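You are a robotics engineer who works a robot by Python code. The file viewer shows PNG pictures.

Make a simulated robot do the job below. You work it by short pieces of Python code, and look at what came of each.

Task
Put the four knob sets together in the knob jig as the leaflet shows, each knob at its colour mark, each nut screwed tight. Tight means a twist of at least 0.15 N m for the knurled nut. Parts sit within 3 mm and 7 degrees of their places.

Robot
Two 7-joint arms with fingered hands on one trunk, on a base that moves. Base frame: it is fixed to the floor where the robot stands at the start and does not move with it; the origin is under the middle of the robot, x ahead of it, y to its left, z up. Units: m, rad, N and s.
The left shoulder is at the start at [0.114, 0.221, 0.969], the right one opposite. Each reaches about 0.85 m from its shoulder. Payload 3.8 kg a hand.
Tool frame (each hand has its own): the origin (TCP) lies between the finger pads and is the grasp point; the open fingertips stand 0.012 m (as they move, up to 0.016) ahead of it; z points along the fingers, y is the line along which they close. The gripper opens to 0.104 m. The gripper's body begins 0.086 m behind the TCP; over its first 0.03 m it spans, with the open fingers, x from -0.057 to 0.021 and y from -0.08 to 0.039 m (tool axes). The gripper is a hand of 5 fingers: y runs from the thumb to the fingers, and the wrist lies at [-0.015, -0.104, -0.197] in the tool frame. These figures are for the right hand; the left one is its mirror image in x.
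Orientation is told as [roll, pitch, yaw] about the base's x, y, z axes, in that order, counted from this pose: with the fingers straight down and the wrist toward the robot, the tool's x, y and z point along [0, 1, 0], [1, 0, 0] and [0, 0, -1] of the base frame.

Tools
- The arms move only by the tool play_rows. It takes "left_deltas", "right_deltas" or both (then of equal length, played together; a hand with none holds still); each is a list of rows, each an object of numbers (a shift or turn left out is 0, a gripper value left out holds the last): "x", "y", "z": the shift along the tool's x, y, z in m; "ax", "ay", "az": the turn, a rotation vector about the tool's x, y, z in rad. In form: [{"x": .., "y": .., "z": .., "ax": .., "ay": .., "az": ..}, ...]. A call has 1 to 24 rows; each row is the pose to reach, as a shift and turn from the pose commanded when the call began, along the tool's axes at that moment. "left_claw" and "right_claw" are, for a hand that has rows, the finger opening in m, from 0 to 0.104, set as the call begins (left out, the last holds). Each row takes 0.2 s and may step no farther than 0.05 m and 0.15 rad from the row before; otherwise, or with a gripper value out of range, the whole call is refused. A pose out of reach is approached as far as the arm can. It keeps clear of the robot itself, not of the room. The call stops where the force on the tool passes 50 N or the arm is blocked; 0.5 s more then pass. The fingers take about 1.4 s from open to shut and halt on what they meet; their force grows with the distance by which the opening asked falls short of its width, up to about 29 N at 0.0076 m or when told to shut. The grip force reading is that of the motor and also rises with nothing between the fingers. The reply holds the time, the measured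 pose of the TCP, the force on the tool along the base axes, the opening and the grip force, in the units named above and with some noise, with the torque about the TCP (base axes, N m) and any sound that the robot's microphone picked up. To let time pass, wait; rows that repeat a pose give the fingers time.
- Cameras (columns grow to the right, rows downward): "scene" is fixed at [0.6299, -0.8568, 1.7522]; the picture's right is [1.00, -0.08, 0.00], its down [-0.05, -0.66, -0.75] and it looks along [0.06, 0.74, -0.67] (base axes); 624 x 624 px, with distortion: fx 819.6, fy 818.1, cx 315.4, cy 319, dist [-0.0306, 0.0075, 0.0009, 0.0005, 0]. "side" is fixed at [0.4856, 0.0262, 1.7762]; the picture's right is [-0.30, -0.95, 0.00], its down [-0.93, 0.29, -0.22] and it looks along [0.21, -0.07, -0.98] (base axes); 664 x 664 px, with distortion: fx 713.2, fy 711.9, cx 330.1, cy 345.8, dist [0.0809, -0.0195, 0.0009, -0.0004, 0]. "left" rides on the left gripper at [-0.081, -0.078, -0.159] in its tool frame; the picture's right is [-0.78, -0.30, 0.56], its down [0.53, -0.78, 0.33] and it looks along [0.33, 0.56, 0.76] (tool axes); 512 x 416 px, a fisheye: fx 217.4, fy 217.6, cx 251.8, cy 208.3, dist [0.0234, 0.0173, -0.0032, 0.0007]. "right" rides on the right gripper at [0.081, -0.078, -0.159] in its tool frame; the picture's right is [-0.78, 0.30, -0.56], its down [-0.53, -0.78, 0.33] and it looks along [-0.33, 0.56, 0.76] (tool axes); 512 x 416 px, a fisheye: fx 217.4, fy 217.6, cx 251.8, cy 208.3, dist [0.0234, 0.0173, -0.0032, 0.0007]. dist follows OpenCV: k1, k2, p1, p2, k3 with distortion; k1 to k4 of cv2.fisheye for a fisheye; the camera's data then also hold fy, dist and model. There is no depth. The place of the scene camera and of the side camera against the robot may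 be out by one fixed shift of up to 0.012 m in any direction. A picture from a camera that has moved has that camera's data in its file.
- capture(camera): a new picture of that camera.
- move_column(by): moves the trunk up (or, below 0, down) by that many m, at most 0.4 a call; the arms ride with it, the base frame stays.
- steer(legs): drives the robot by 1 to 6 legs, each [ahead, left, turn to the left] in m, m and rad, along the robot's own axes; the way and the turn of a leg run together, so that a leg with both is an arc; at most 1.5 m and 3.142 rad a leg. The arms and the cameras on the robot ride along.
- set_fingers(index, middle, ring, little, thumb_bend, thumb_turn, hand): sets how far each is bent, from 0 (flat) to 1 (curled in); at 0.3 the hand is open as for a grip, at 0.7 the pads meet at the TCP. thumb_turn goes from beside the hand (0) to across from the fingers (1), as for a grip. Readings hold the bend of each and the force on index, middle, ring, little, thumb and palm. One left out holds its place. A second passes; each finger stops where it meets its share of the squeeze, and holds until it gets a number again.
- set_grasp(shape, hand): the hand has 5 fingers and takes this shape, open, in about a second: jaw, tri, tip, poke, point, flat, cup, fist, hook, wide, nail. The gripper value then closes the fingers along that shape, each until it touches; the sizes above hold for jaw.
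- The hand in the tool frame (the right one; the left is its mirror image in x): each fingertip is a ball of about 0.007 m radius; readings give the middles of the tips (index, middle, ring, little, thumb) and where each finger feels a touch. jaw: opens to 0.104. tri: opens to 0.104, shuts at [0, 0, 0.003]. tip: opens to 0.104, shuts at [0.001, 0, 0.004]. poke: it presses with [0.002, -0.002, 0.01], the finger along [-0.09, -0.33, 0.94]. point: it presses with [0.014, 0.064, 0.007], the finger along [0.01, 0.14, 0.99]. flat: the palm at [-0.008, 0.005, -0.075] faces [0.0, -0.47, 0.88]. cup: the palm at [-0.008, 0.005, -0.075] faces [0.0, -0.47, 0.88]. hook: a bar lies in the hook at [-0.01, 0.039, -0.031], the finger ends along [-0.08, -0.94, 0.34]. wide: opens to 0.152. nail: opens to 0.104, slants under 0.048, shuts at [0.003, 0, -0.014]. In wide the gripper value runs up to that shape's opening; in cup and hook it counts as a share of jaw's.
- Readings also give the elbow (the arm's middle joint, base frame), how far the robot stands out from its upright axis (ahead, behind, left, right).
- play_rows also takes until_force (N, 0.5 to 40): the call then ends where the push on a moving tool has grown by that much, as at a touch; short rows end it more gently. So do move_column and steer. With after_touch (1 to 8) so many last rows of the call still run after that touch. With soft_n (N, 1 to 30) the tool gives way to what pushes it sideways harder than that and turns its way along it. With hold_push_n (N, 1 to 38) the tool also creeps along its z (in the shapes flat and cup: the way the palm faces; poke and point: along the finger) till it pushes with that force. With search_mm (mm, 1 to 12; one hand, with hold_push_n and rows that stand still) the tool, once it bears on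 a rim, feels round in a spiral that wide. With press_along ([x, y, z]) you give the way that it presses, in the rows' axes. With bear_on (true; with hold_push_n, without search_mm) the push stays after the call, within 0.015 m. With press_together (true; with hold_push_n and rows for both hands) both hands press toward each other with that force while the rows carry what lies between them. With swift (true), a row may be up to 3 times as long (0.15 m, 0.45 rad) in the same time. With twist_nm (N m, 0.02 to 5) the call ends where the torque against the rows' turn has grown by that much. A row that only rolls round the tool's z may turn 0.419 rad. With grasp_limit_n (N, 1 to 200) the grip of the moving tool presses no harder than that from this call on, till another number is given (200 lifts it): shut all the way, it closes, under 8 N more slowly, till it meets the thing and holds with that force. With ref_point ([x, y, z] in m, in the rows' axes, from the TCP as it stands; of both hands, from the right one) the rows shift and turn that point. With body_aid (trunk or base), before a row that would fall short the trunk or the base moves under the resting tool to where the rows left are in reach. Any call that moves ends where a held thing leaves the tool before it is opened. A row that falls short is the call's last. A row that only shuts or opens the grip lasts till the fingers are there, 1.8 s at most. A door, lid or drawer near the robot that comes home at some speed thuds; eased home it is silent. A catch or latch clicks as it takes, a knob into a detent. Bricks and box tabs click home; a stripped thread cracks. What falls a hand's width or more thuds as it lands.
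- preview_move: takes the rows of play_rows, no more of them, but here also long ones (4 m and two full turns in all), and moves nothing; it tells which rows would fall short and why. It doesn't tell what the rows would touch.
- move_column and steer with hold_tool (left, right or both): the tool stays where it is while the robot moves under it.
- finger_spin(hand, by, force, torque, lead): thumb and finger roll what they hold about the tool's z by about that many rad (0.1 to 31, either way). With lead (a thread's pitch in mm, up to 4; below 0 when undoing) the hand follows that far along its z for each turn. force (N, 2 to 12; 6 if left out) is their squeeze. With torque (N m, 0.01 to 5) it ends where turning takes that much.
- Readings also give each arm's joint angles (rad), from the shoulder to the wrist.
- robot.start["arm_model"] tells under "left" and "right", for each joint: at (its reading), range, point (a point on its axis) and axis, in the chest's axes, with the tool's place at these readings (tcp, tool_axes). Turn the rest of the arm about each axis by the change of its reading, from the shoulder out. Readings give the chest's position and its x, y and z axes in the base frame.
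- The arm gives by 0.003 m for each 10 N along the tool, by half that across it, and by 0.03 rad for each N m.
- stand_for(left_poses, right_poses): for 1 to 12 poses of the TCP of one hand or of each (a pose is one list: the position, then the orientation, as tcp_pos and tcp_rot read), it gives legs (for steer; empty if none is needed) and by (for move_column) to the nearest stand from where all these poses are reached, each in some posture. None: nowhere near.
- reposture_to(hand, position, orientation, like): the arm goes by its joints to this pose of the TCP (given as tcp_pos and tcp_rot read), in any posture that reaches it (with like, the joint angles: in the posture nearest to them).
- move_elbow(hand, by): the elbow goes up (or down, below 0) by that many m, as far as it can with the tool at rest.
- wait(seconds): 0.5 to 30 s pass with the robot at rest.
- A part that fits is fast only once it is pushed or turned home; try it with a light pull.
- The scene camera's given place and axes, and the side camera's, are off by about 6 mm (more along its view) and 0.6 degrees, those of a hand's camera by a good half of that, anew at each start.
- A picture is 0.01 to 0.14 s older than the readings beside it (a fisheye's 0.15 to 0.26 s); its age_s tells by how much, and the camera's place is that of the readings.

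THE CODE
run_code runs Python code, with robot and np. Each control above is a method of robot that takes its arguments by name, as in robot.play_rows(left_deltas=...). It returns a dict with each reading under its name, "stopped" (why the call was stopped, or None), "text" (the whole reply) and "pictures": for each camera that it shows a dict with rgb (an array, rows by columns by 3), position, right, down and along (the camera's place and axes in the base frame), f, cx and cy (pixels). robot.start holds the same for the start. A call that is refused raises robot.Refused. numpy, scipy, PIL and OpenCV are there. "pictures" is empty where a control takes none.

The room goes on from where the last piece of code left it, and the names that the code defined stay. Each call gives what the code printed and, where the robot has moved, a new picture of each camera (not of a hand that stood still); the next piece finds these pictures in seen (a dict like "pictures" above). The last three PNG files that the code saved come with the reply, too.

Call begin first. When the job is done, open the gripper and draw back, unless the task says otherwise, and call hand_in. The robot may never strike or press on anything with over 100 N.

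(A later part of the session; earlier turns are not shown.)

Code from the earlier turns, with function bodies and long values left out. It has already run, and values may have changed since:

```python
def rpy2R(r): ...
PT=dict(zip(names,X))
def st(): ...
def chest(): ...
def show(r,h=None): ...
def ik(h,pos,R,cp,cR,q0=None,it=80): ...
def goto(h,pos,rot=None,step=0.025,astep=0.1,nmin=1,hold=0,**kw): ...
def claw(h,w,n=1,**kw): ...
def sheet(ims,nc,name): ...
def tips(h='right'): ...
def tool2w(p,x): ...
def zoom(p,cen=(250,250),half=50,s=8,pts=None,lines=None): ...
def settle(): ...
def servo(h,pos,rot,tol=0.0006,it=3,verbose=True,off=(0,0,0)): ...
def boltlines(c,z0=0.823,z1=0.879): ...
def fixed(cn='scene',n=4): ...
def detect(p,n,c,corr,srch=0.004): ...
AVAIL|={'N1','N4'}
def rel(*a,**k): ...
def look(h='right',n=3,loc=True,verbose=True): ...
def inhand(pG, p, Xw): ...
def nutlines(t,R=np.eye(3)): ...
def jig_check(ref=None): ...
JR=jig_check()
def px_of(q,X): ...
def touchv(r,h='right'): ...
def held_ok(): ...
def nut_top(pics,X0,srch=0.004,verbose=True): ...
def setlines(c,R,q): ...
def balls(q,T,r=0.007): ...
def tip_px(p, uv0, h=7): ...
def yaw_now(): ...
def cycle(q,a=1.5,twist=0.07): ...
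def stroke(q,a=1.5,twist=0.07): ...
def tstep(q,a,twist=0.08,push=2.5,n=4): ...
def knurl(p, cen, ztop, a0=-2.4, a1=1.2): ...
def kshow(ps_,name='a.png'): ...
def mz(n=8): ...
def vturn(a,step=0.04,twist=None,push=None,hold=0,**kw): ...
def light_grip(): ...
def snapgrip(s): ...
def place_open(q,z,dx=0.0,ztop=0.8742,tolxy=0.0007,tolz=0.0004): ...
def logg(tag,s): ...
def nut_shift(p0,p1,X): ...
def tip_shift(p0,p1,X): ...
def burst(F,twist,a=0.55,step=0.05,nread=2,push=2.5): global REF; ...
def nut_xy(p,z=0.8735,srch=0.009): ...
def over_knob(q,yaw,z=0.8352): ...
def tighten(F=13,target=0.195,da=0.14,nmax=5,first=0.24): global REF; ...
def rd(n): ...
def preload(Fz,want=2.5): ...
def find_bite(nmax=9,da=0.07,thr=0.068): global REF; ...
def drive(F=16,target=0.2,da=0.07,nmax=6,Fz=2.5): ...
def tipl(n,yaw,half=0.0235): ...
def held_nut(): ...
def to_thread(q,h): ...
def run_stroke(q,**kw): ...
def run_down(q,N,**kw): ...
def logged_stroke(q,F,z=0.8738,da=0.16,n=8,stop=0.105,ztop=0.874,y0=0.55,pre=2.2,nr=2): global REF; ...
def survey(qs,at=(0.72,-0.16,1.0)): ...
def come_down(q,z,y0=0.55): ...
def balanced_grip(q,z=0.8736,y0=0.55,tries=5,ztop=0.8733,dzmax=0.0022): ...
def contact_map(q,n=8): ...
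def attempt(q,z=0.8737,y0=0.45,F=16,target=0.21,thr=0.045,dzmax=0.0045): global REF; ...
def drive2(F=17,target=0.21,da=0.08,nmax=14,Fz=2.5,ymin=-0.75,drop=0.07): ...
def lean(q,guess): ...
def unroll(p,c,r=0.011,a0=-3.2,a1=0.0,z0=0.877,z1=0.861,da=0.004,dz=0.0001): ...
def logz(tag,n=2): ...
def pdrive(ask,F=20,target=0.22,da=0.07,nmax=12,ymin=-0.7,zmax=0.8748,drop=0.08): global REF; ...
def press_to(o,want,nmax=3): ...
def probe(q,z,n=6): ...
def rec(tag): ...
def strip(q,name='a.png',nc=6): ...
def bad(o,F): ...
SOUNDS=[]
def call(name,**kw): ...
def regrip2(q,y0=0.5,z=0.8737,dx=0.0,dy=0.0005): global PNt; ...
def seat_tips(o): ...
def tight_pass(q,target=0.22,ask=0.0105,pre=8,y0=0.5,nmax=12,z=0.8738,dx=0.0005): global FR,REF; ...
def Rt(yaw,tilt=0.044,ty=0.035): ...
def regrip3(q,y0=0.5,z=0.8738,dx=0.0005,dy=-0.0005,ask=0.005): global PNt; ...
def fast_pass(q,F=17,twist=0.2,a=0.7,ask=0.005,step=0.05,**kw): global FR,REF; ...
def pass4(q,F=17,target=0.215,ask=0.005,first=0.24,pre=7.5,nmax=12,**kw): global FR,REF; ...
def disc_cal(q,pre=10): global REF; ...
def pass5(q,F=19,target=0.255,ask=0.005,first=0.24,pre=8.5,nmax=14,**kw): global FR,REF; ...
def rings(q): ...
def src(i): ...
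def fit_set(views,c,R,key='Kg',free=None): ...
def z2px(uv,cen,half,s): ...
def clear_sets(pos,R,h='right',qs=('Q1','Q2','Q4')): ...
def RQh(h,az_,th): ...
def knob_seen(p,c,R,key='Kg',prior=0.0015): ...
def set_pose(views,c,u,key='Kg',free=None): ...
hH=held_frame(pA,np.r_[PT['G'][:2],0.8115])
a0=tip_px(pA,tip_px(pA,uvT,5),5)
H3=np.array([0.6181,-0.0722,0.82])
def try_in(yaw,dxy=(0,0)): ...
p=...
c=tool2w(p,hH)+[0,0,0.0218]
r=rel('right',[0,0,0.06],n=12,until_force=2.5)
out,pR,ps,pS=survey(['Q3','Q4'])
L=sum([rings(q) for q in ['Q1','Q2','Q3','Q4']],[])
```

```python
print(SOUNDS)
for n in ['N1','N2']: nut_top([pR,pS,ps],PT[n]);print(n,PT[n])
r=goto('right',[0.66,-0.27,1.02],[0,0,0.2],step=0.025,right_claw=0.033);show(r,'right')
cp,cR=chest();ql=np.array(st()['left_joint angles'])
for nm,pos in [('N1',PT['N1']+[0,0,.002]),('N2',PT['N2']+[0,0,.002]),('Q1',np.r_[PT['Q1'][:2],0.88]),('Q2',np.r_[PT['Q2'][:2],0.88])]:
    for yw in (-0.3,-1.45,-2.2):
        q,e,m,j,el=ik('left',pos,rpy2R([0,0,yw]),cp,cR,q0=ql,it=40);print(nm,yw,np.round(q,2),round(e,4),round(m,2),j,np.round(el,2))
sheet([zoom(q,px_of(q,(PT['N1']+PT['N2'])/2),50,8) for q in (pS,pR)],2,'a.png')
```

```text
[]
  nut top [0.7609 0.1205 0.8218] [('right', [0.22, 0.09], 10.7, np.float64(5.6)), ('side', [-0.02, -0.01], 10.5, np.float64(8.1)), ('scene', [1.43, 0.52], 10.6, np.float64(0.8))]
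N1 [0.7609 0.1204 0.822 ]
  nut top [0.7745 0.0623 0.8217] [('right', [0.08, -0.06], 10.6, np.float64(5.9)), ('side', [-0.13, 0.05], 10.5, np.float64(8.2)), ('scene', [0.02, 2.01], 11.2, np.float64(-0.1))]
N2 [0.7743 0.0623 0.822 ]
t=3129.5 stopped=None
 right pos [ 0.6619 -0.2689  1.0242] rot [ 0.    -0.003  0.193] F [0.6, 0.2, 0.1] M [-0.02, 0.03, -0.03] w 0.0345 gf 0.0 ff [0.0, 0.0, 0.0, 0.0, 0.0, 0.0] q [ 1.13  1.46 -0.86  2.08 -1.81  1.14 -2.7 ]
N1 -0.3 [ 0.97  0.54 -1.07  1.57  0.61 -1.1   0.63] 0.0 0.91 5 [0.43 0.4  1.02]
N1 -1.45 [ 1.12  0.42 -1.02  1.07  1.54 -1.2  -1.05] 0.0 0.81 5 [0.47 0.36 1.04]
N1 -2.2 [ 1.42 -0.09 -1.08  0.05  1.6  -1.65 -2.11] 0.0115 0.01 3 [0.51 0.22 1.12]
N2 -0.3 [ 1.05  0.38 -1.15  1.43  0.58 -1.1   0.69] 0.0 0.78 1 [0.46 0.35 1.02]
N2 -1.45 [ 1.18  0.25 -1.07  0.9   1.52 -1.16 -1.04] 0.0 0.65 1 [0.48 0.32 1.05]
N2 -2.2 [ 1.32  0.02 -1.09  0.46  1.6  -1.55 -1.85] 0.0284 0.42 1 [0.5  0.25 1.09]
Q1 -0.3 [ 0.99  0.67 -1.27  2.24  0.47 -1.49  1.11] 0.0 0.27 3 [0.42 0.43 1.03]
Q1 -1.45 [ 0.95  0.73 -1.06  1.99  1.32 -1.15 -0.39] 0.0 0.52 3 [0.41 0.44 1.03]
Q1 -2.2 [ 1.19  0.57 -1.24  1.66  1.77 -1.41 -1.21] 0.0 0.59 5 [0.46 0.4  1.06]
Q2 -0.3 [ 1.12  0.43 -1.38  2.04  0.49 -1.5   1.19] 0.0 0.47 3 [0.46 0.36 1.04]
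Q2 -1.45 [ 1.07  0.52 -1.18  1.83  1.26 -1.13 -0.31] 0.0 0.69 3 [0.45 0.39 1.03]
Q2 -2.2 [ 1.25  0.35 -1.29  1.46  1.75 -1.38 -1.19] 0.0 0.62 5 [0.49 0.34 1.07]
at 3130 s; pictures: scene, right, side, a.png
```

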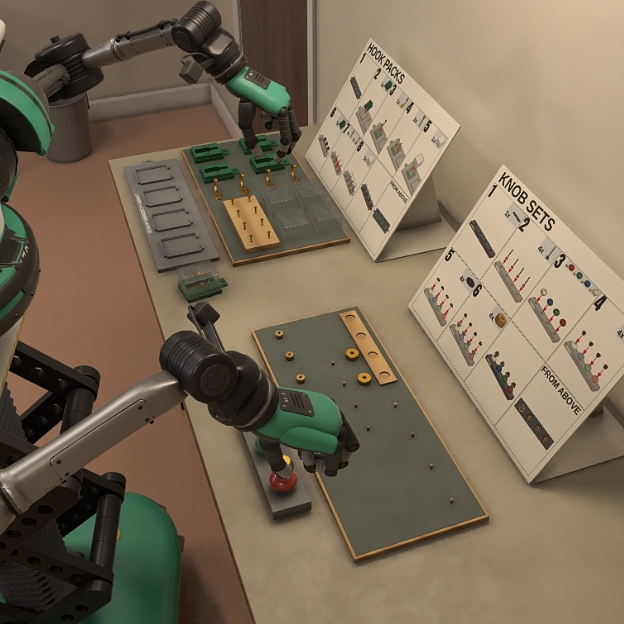

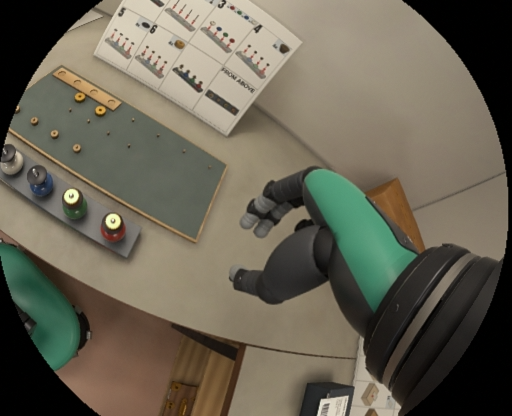

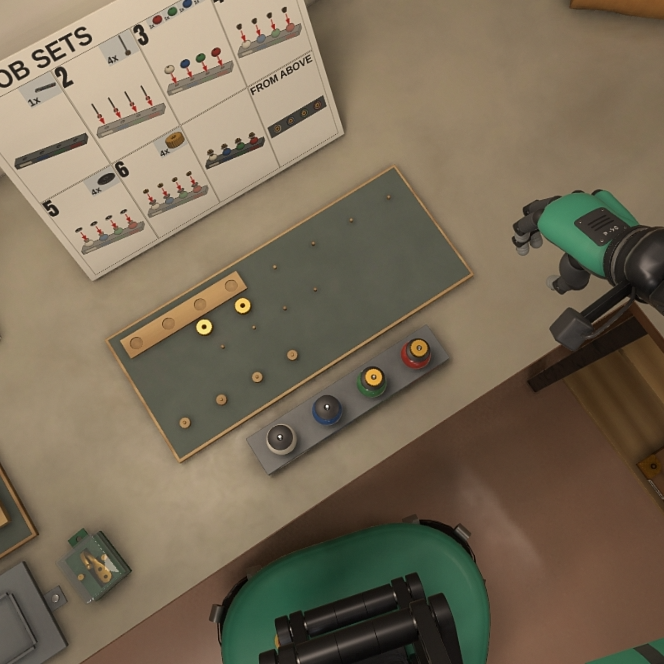

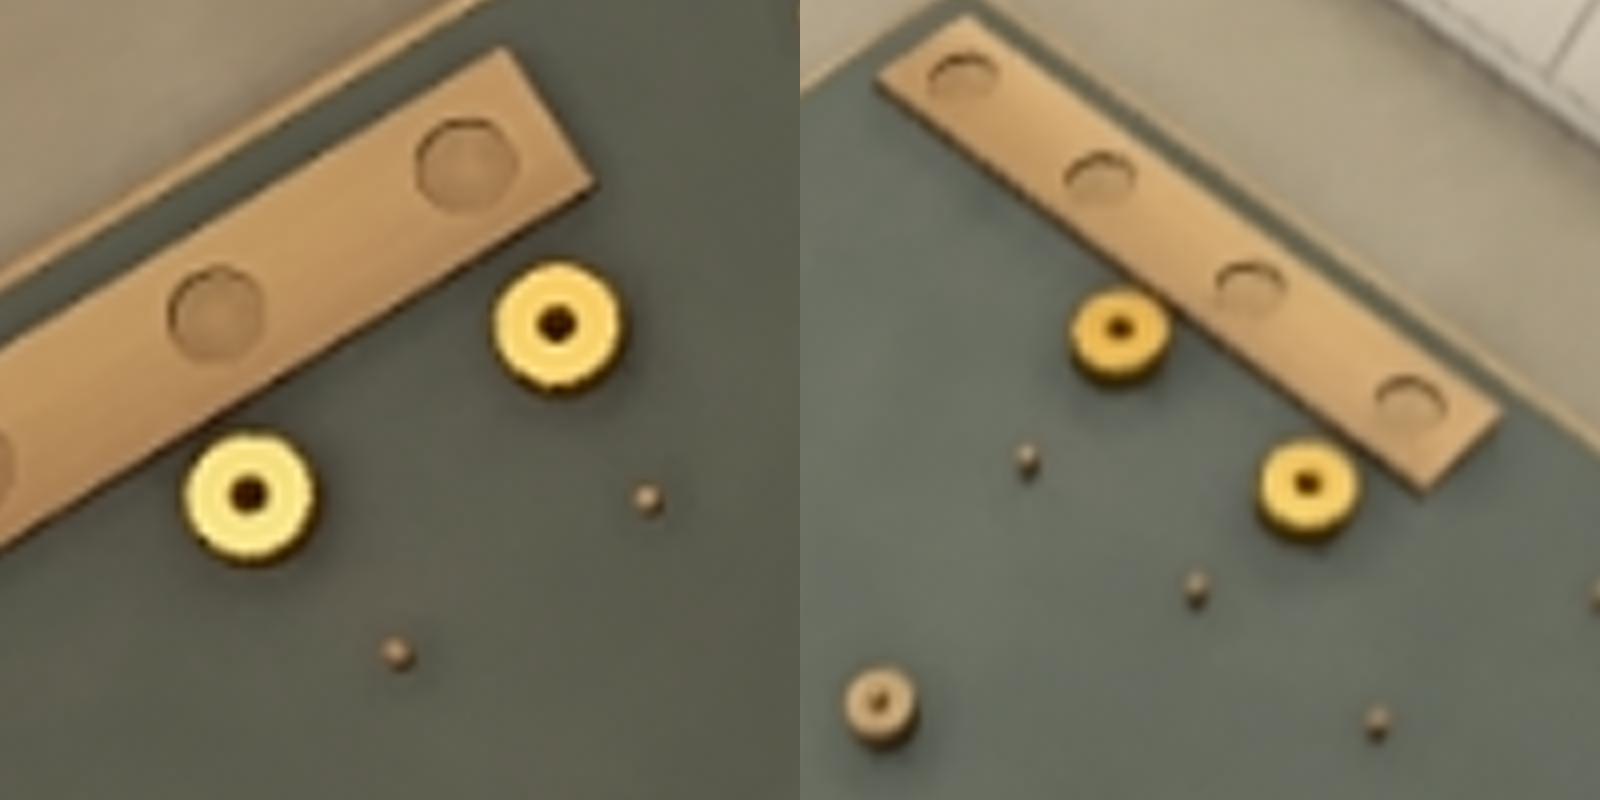

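```python
YL=-1.45;RL=rpy2R([0,0,YL]);oL=np.array([-0.0012,0.0003,0.0])
def lk(n=3): return look('left',n=n,verbose=False)
def nut_seen(p,n):
    X_,par,s=detect(p,'N',PT[n],p['corr'],0.003);print('  ',n,'seen off',np.round((X_-PT[n])[:2]*1e3,2),'score %.1f'%s,'feat',p['nfeat']);return X_,s
def above_L(n):
    goto('left',np.r_[PT[n][:2],0.93]-RL@oL,[0,0,YL],step=0.025,astep=0.09,left_claw=0.033)
    goto('left',np.r_[PT[n][:2],0.86]-RL@oL,[0,0,YL],step=0.015);settle()
    p=look('left');X_,s=nut_seen(p,n);assert s>2.5 and np.linalg.norm((X_-PT[n])[:2])<0.002
    AVAIL.discard(n)
    p=servo('left',np.r_[PT[n][:2],0.842],[0,0,YL],it=2,tol=0.0008,off=oL);nut_seen(p,n);return p
r=goto('left',[0.70,0.2,1.0],[0,0,-0.8],step=0.025,astep=0.09);show(r,'left')
p=above_L('N2');show(st(),'left');ps=fixed('scene',6)
T=tool2w(p,tips('left')[[0,1,4]]+oL)
sheet([zoom(q,px_of(q,PT['N2']+[0,0,0.01]),45,7,lines=nutlines(PT['N2'])+balls(q,T)) for q in (p,ps)],2,'a.png')
```

```text
t=3132.1 stopped=None
 left pos [0.7017 0.1988 1.0003] rot [ 0.001  0.004 -0.8  ] F [0.2, 0.6, 0.0] M [0.01, 0.04, -0.01] w 0.0183 gf 0.1 ff [0.0, 0.0, 0.1, 0.1, 0.0, 0.1] q [ 1.03  0.84 -0.7   1.87  1.26 -1.36 -0.03]
loc (5, 13) e [-1.7  -1.45  0.86 -1.24 -1.14 -1.08] med px 0.10 bad []
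   N2 seen off [-0.26  0.02] score 4.4 feat (5, 13)
 servo err [ -2.66   0.23 -18.94] [ 4.2  3.7 -0.4]
 servo err [1.01 0.95 0.45] [ 3.7  3.  -0.8]
 servo err [ 0.77 -0.01  0.27] [ 3.7  4.6 -1.2]
   N2 seen off [-0.61  0.33] score 3.6 feat (4, 11)
t=3139.3 stopped=None
 left pos [0.7736 0.0643 0.842 ] rot [ 0.002 -0.005 -1.451] F [-0.4, 0.3, 0.2] M [0.01, -0.01, -0.01] w 0.0310 gf 0.1 ff [0.0, 0.1, 0.1, 0.0, 0.0, 0.1] q [ 1.13  0.25 -0.92  0.97  1.39 -1.24 -1.  ]
at 3139 s; pictures: scene, left, side, a.png
```

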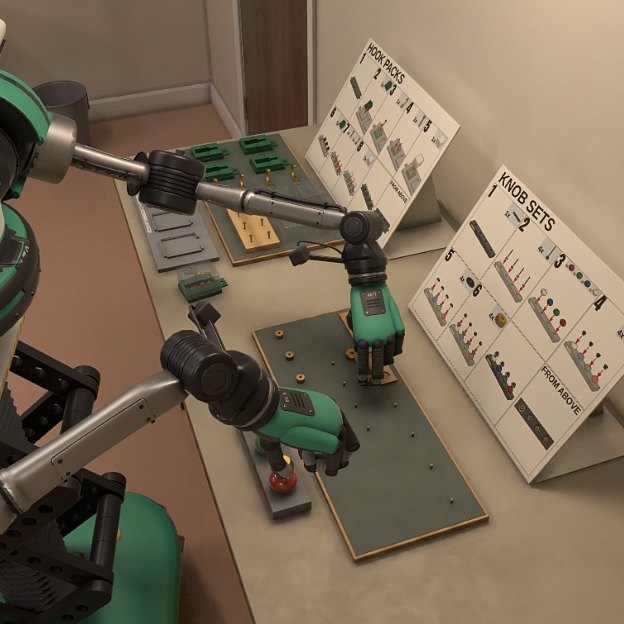

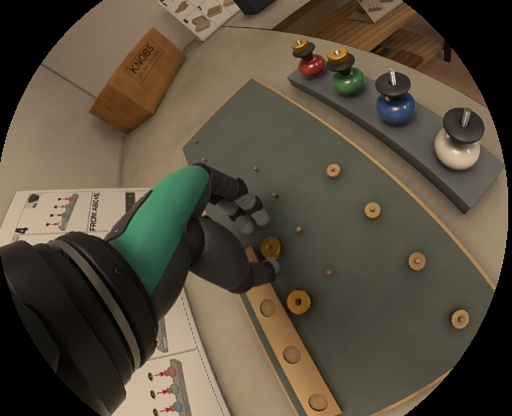

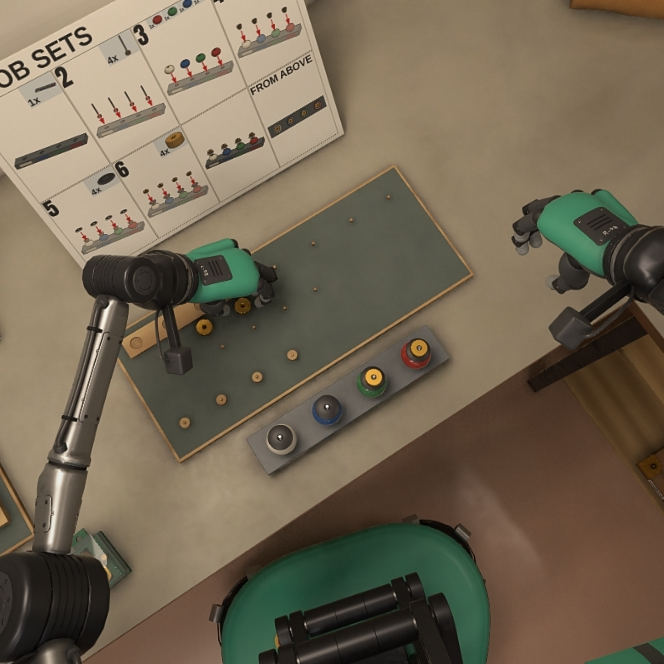

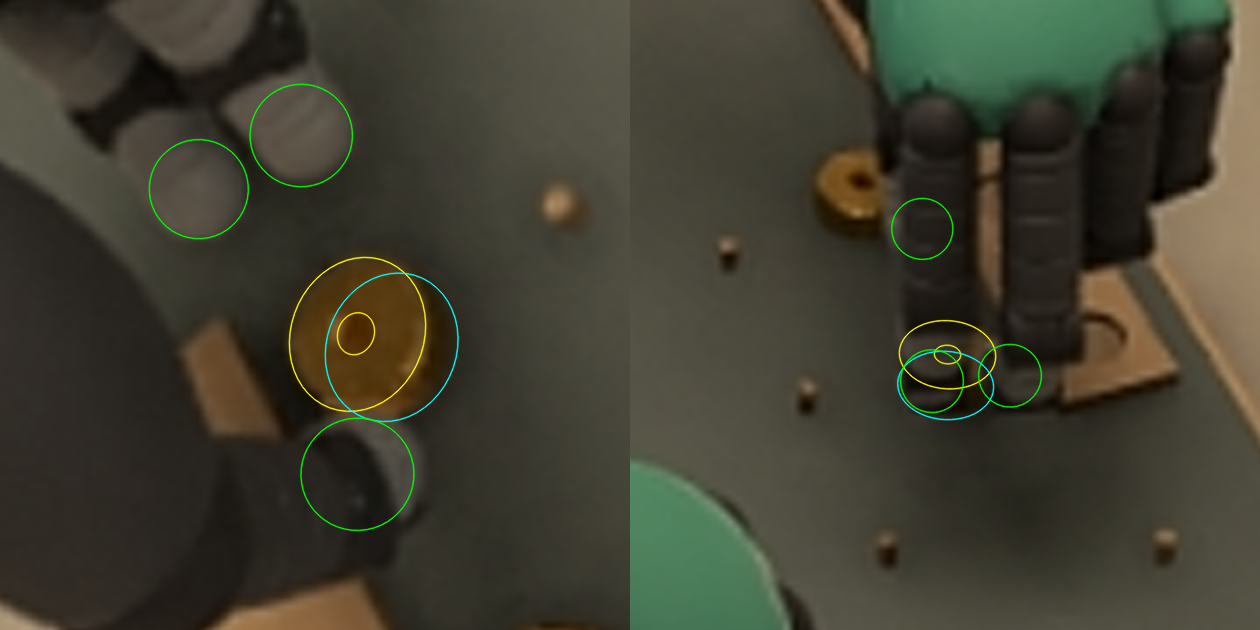

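```python
def pick_L(n,p):
    r=rel('left',np.r_[PT[n][:2],0.827]-tool2w(p,oL),n=7,until_force=2.5);assert not r['stopped'],r['stopped']
    p=servo('left',np.r_[PT[n][:2],0.826],[0,0,YL],it=3,tol=0.0007,off=oL);nut_seen(p,n)
    r=rel('left',[0,0,0.8205-tool2w(p,oL)[2]],n=10,until_force=1.6);s=settle();p=lk();z=tool2w(p,oL)[2];print('floor?',bool(r['stopped']),'z %.4f'%z,s['left_force'],s['left_finger forces'])
    zt=max(z+0.0013,0.8225) if r['stopped'] else 0.8225
    for k in range(5):
        e=np.r_[PT[n][:2],zt]-tool2w(p,oL);print('  err',np.round(e*1e3,1))
        if np.linalg.norm(e[:2])<0.0009 and abs(e[2])<0.0006: break
        rel('left',e*0.8,n=1,hold=1);settle();p=lk()
    pG=lk(4);Xn,s=nut_seen(pG,n)
    claw('left',0.0,n=4,grasp_limit_n=3.5);claw('left',0.0,n=2,grasp_limit_n=5.5);s=settle();print(s['left_finger forces'],s['left_width'],np.round(touchv(s,'left')[[0,1,4]]*1e3,1).tolist(),np.round(tips('left')[[0,1,4]]*1e3,1).tolist())
    r=rel('left',[0,0,0.012],n=6);r=rel('left',[0,0,0.015],n=4);s=settle();print(s['left_finger forces'],s['left_width']);p=lk(4)
    h=inhand(pG,p,np.r_[Xn[:2],0.822]);return pG,p,h
pG,p,hL=pick_L('N2',p)
t=tool2w(p,hL);sheet([zoom(pG,px_of(pG,PT['N2']),30,10,lines=nutlines(PT['N2'])),zoom(p,px_of(p,t),30,10,lines=nutlines(t))],2,'a.png')
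```

```text
servo err [-0.77 -0.18 -0.83] [ 3.3  4.1 -1.5]
 servo err [ 0.59 -0.19 -0.35] [ 3.4  4.5 -1.2]
   N2 seen off [-0.15  0.41] score 4.5 feat (2, 12)
floor? True z 0.8240 [0.0, -0.4, 0.9] [0.0, 0.0, 0.0, 0.0, 0.2, 0.1]
  err [-0.2  0.8  1.3]
  err [ 1.2 -0.3  0.1]
  err [-0.3 -0.  -0.1]
   N2 seen off [-0.24  0.13] score 4.5 feat (2, 12)
[3.4, 3.1, 0.1, 0.0, 5.4, 0.0] 0.0139 [[-5.3, 8.5, 4.4], [5.7, 10.3, 3.1], [-0.8, -10.2, 3.5]] [[-9.1, 13.3, 3.9], [9.1, 12.9, 3.5], [-0.4, -16.0, 3.8]]
[2.4, 2.6, 0.1, 0.0, 5.2, 0.1] 0.0139
  moved in hand [ 0.88 -0.3   0.  ] -> [-0.8  -0.2   3.38]
at 3154 s; pictures: scene, left, side, a.png
```

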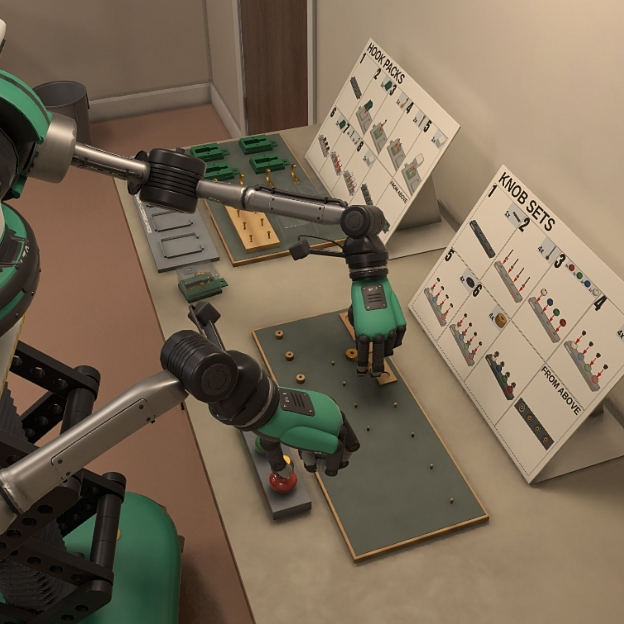

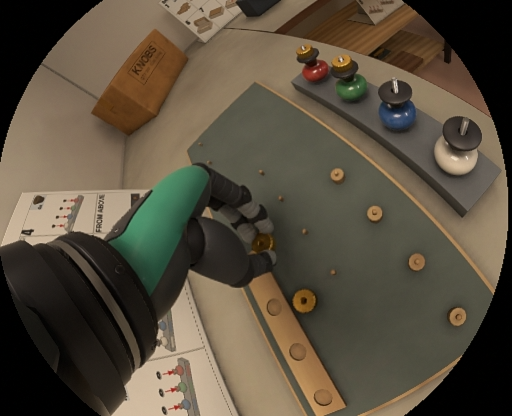

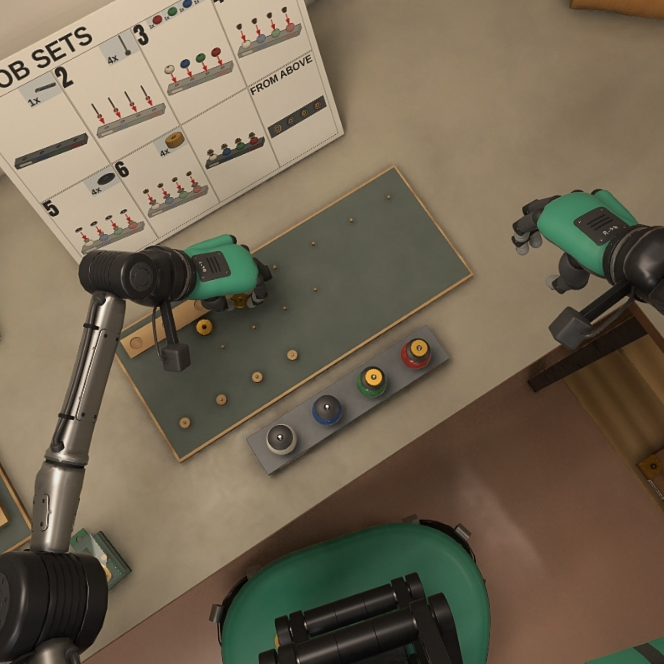

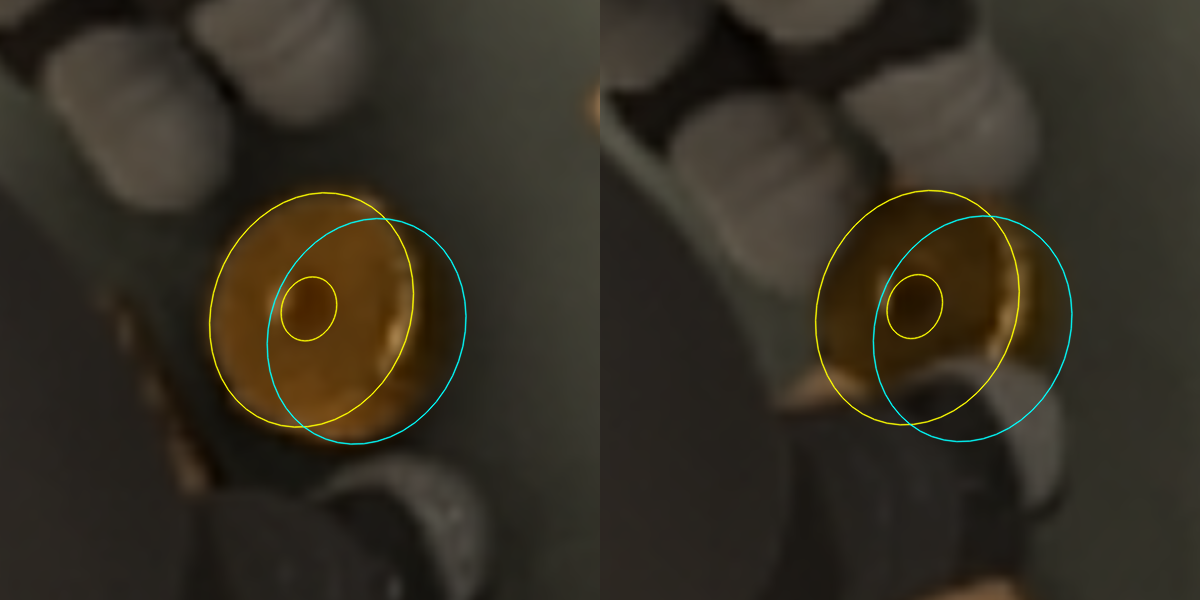

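```python
def enter_L(q,h,dxy=(0,0)):
    xy=PT[q][:2]+dxy
    goto('left',np.r_[xy,0.905]-RL@h,[0,0,YL],step=0.012)
    servo('left',np.r_[xy,0.895],[0,0,YL],off=h,tol=0.001,it=1,verbose=False)
    p=servo('left',np.r_[xy,0.8895],[0,0,YL],off=h,tol=0.0005,it=4);p0=p
    r=rel('left',[0,0,-0.008],n=8,until_force=1.8);settle()
    p=lk();t=tool2w(p,h);print('entered?',r['stopped'],np.round((t[:2]-PT[q][:2])*1e3,2),'top %.4f'%t[2],st()['left_force'],st()['left_finger forces'])
    ps=fixed('scene',6);t0=tool2w(p0,h)
    sheet([zoom(p0,px_of(p0,t0),30,10,lines=nutlines(t0)+boltlines(PT[q],z0=0.864,z1=0.877)),zoom(p,px_of(p,t),30,10,lines=nutlines(t)+boltlines(PT[q],z0=0.864,z1=0.877)),zoom(ps,px_of(ps,t),30,10,lines=nutlines(t))],3,'a.png')
    return r,p
r=rel('left',[0,0,0.06],n=5)
r,p=enter_L('Q2',hL,(-0.0002,-0.0003))
```

```text
servo err [-1.32 -0.03 -5.73] [-2.7 -1.4  1.4]
 servo err [ 0.5   1.28 -0.03] [-3.9 -1.3  0.5]
 servo err [ 0.45 -0.83 -0.1 ] [-1.9 -1.3  1.5]
 servo err [-0.33 -0.81 -0.26] [-0.6 -1.6  2. ]
 servo err [-0.5   0.21  0.49] [-3.  -1.7  1.4]
entered? stopped in row 3 (left hand): the force on the tool changed by as much as was asked; the commanded pose now lies on the row's line, as far along as the tool got [ 0.28 -1.49] top 0.8884 [-0.6, 0.4, 1.2] [3.7, 3.0, 0.1, 0.0, 5.9, 0.1]
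at 3167 s; pictures: scene, left, side, a.png
```

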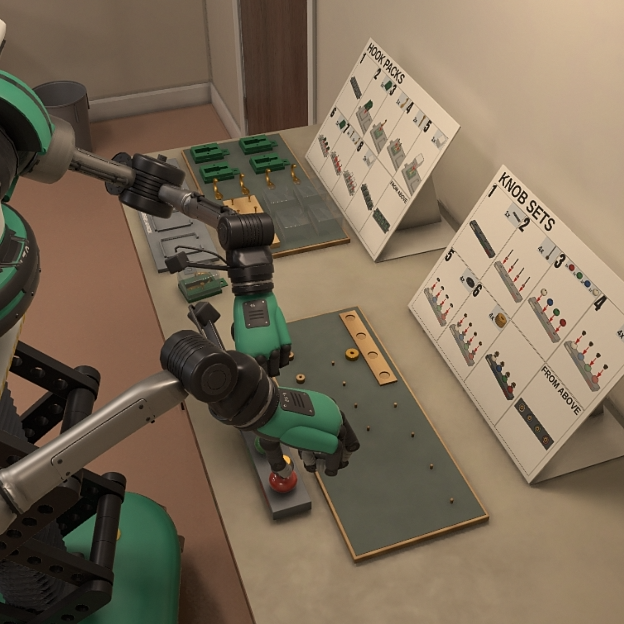

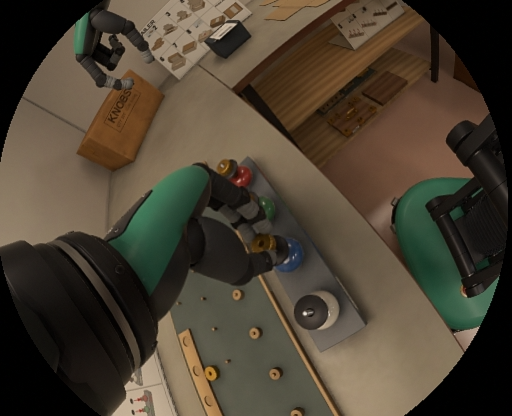

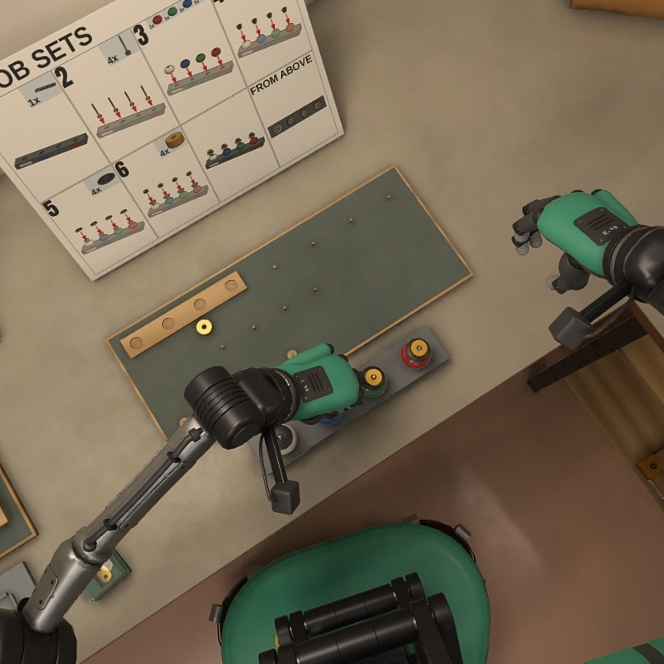

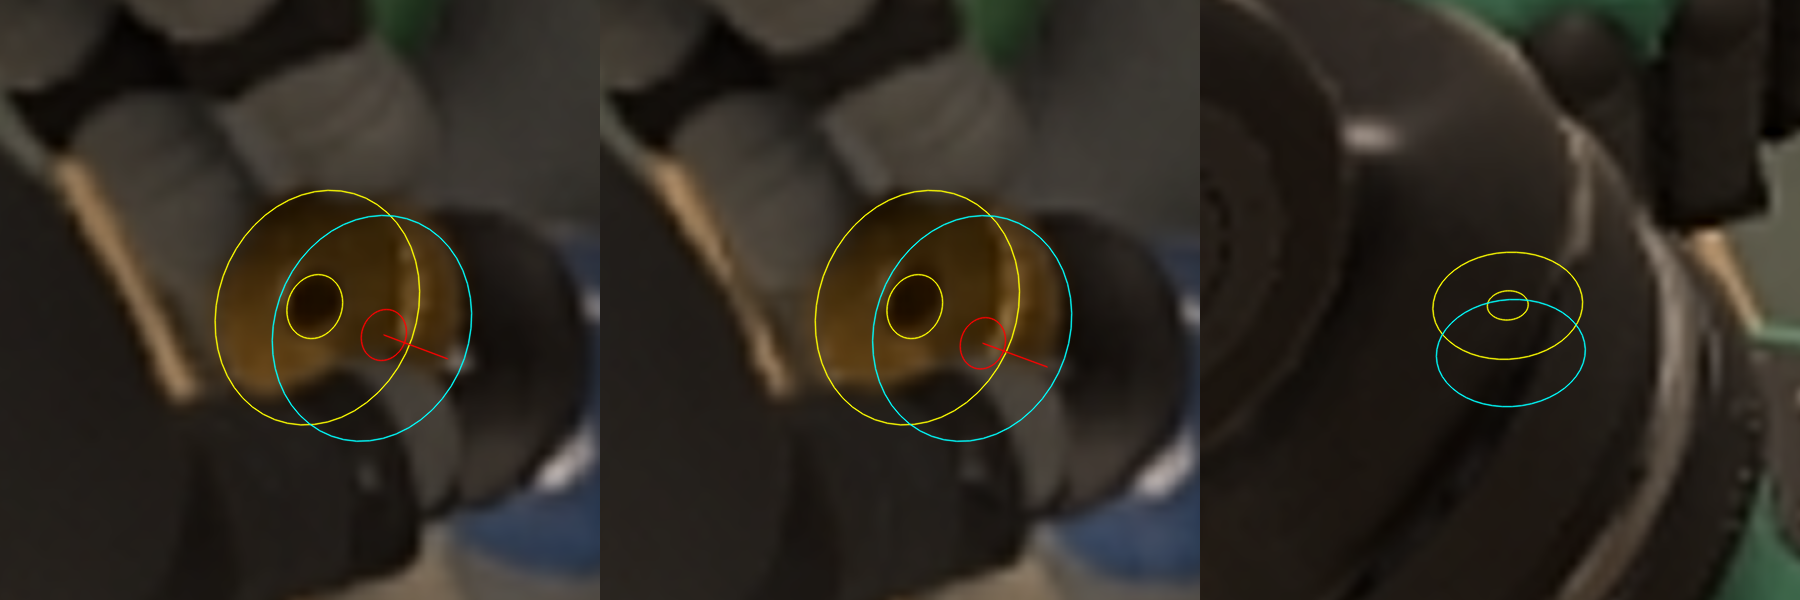

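```python
def retry_L(q,h,offs):
    for d in offs:
        rel('left',[0,0,0.0018],n=1)
        p=servo('left',np.r_[PT[q][:2]+np.array(d)*1e-3,0.8902],[0,0,YL],off=h,tol=0.0005,it=4,verbose=False);t0=tool2w(p,h)
        r=rel('left',[0,0,-0.007],n=9,until_force=1.8);s=settle();p=lk();t=tool2w(p,h)
        print(d,'from',np.round((t0[:2]-PT[q][:2])*1e3,1),'to',np.round((t[:2]-PT[q][:2])*1e3,1),'top %.4f'%t[2],bool(r['stopped']),s['left_force'],s['left_finger forces'],p['nfeat'])
        if t[2]<0.8855: return True,p
    return False,p
ok,p=retry_L('Q2',hL,[(0,0.2),(-1,0),(1,0)])
t=tool2w(p,hL);sheet([zoom(p,px_of(p,t),30,10,lines=nutlines(t)+boltlines(PT['Q2'],z0=0.864,z1=0.877))],1,'a.png')
```

```text
(0, 0.2) from [-0.4  0.2] to [-0.6  0.1] top 0.8883 True [0.1, 0.0, 2.9] [2.3, 2.5, 0.0, 0.1, 4.3, 0.0] (2, 1)
STOPPED stopped in row 2 (left hand): the held thing left the tool; the commanded pose is now the measured one
(-1, 0) from [-1.1 -0.3] to [-0.6 -0.5] top 0.8864 True [-0.8, 0.4, 1.1] [0.0, 0.0, 0.1, 0.1, 0.1, 0.1] (2, 1)
(1, 0) from [ 1.5 -0.2] to [ 1.  -0.1] top 0.8852 True [-0.5, 0.5, 1.3] [0.1, 0.1, 0.0, 0.0, 0.1, 0.0] (2, 1)
at 3188 s; pictures: scene, left, side, a.png
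```

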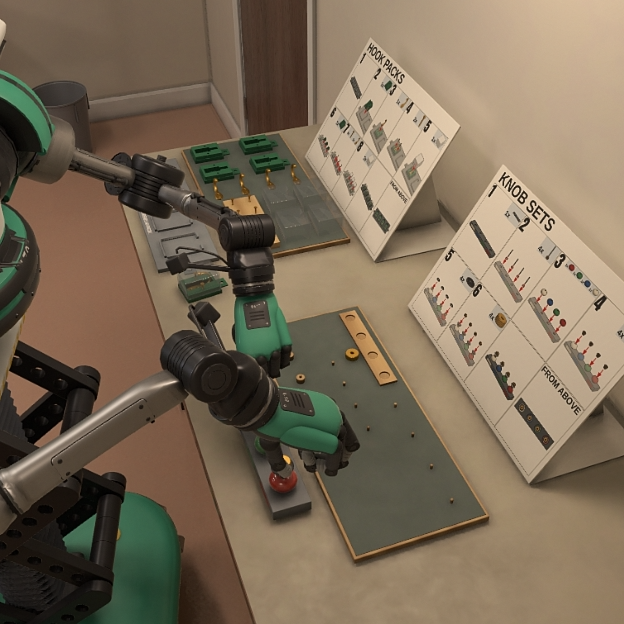

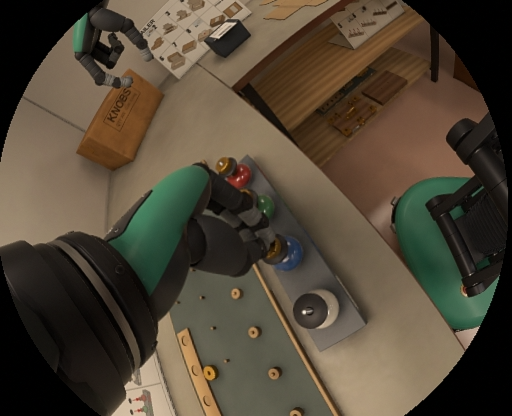

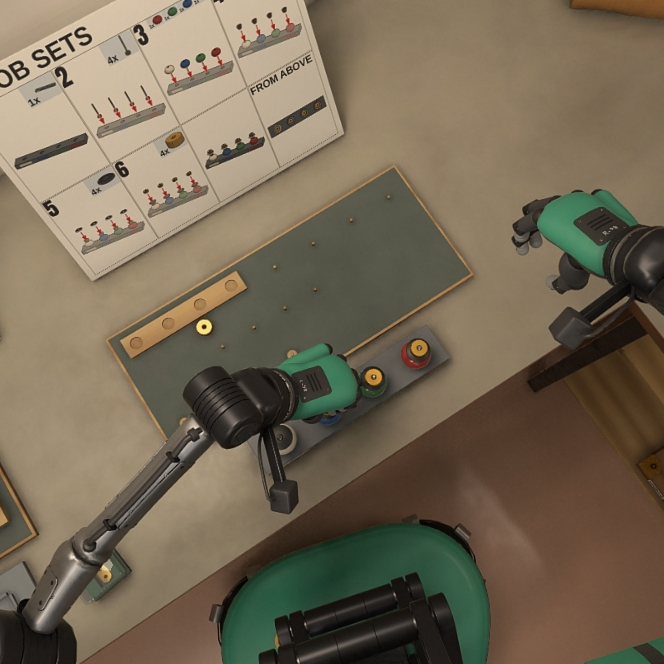

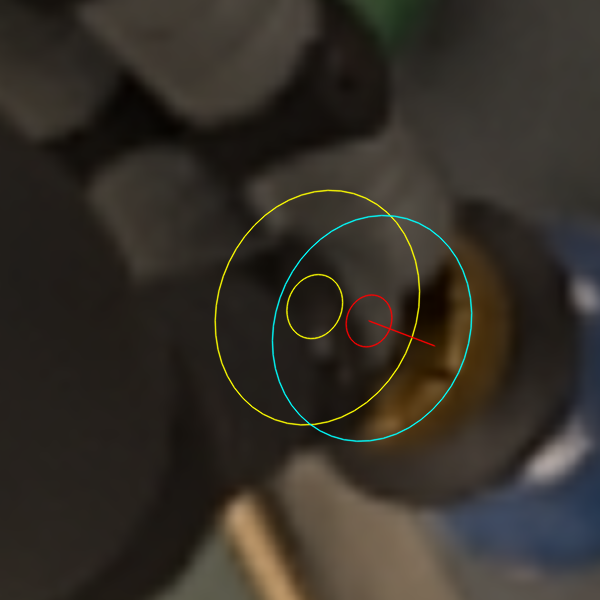

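```python
r=rel('left',[0,0,0.012],n=4,until_force=2.5);r=rel('left',[0,0,0.04],n=3,left_claw=0.033)
r=goto('left',[0.70,0.15,0.96],[0,0,YL],step=0.025);r=goto('right',[0.68,-0.17,1.0],[0,0,0.2],step=0.025);settle()
pR=look(n=5);pS=fixed('side',8);ps=fixed('scene',8);pL=look('left',n=5)
NT=nut_top([pR,pS,pL],np.r_[PT['Q2'][:2],0.8775]);print(np.round((NT[:2]-PT['Q2'][:2])*1e3,1))
sheet([zoom(q,px_of(q,NT),25,9,lines=nutlines(NT)) for q in (pR,pS,ps,pL)],4,'a.png')
```

```text
loc (6, 61) e [-0.69  0.01  0.35  1.    0.72  1.59] med px 0.03 bad []
loc (4, 12) e [-1.72 -0.09  1.37  1.56 -0.56  1.29] med px 0.09 bad ['P1']
  nut top [ 0.6001 -0.0047  0.876 ] [('right', [-0.23, 0.34], 10.6, np.float64(7.2)), ('side', [-0.3, -0.29], 10.4, np.float64(8.5)), ('left', [0.57, 0.09], 10.7, np.float64(4.5))]
[ 0.7 -0. ]
at 3194 s; pictures: scene, right, left, side, a.png
```

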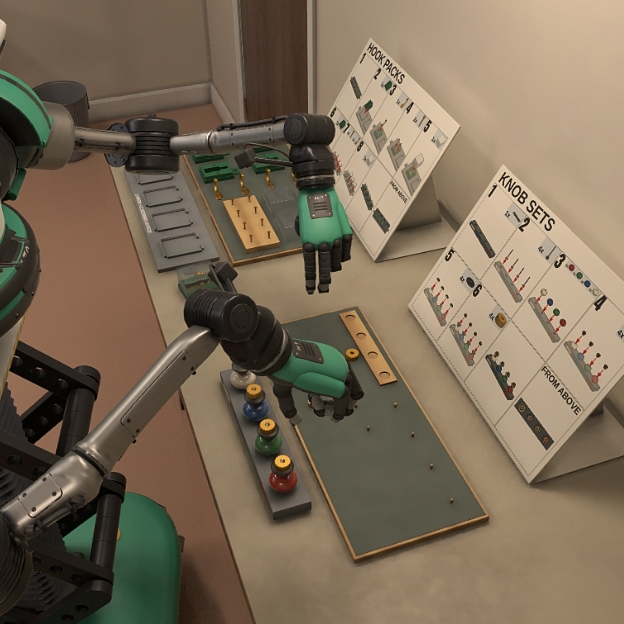

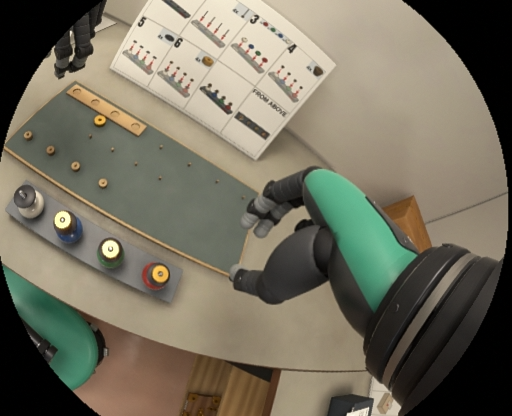

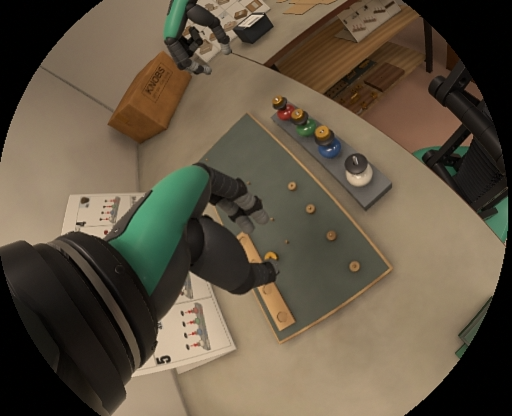

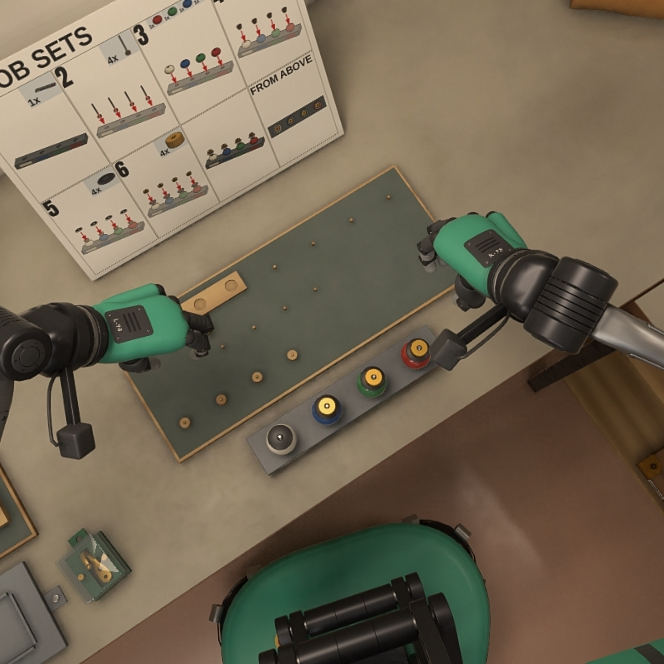

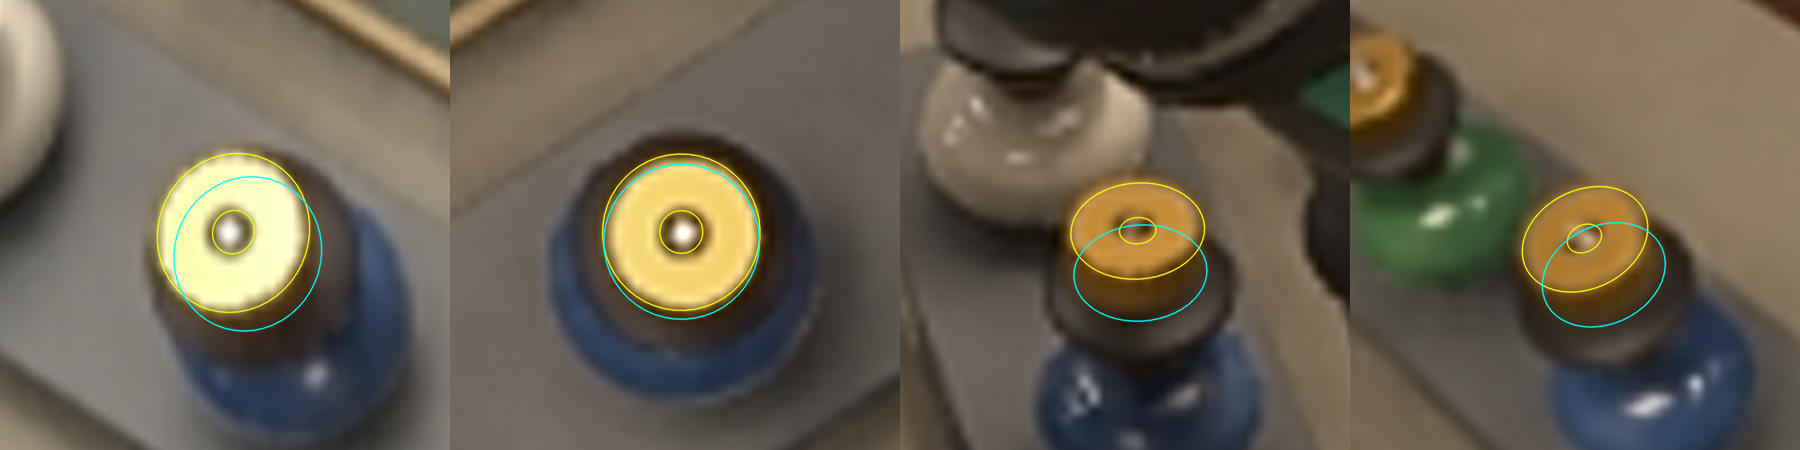

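```python
r=goto('right',[0.66,-0.29,1.02],[0,0,0.2],step=0.025)
def pick_L(n,p):
    r=rel('left',np.r_[PT[n][:2],0.827]-tool2w(p,oL),n=7,until_force=2.5);assert not r['stopped'],r['stopped']
    p=servo('left',np.r_[PT[n][:2],0.826],[0,0,YL],it=3,tol=0.0007,off=oL,verbose=False);nut_seen(p,n)
    r=rel('left',[0,0,0.8205-tool2w(p,oL)[2]],n=10,until_force=1.5);s=settle();p=lk();z=tool2w(p,oL)[2];print('floor?',bool(r['stopped']),'z %.4f'%z,s['left_force'],s['left_finger forces'],np.round((tool2w(p,oL)-PT[n])[:2]*1e3,1))
    assert z<0.8252 and np.linalg.norm((tool2w(p,oL)-PT[n])[:2])<0.002
    pG=lk(4);Xn,s=nut_seen(pG,n)
    claw('left',0.0,n=4,grasp_limit_n=3.5);claw('left',0.0,n=2,grasp_limit_n=5.5);s=settle();print(s['left_finger forces'],s['left_width'],np.round(touchv(s,'left')[[0,1,4]]*1e3,1).tolist())
    r=rel('left',[0,0,0.012],n=6);r=rel('left',[0,0,0.01],n=3);s=settle();print(s['left_finger forces'],s['left_width']);p=lk(4)
    h=inhand(pG,p,np.r_[Xn[:2],0.822]);return pG,p,h
p=above_L('N1');pG,p,hL=pick_L('N1',p)
t=tool2w(p,hL);sheet([zoom(pG,px_of(pG,PT['N1']),30,10,lines=nutlines(PT['N1'])),zoom(p,px_of(p,t),30,10,lines=nutlines(t))],2,'a.png')
```

```text
loc (3, 21) e [-2.46 -1.31  0.79 -0.18 -0.47  0.18] med px 0.09 bad []
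   N1 seen off [-0.3  0.2] score 4.4 feat (3, 21)
 servo err [ -3.02   2.14 -17.72] [-4.2 -5.2 -0.2]
 servo err [ 1.28 -0.48 -0.31] [ 4.2  2.5 -0.3]
 servo err [-0.43  0.07  0.37] [5.7 3.1 0.5]
   N1 seen off [-0.24  0.4 ] score 4.2 feat (2, 21)
   N1 seen off [-0.23  0.16] score 4.4 feat (1, 19)
floor? True z 0.8244 [-0.3, 1.0, 0.5] [0.0, 0.6, 0.1, 0.0, 0.0, 0.0] [-1.2 -0.4]
   N1 seen off [-0.54  0.07] score 4.8 feat (1, 18)
[2.1, 4.0, 0.0, 0.0, 6.2, 0.0] 0.0124 [[-5.0, 8.2, 4.4], [7.5, 10.2, 5.0], [-0.5, -12.3, 4.6]]
[2.2, 3.8, 0.0, 0.0, 5.3, 0.0] 0.0123
  moved in hand [0.19 0.01 0.  ] -> [-0.27 -0.08  2.44]
at 3213 s; pictures: scene, right, left, side, a.png
```

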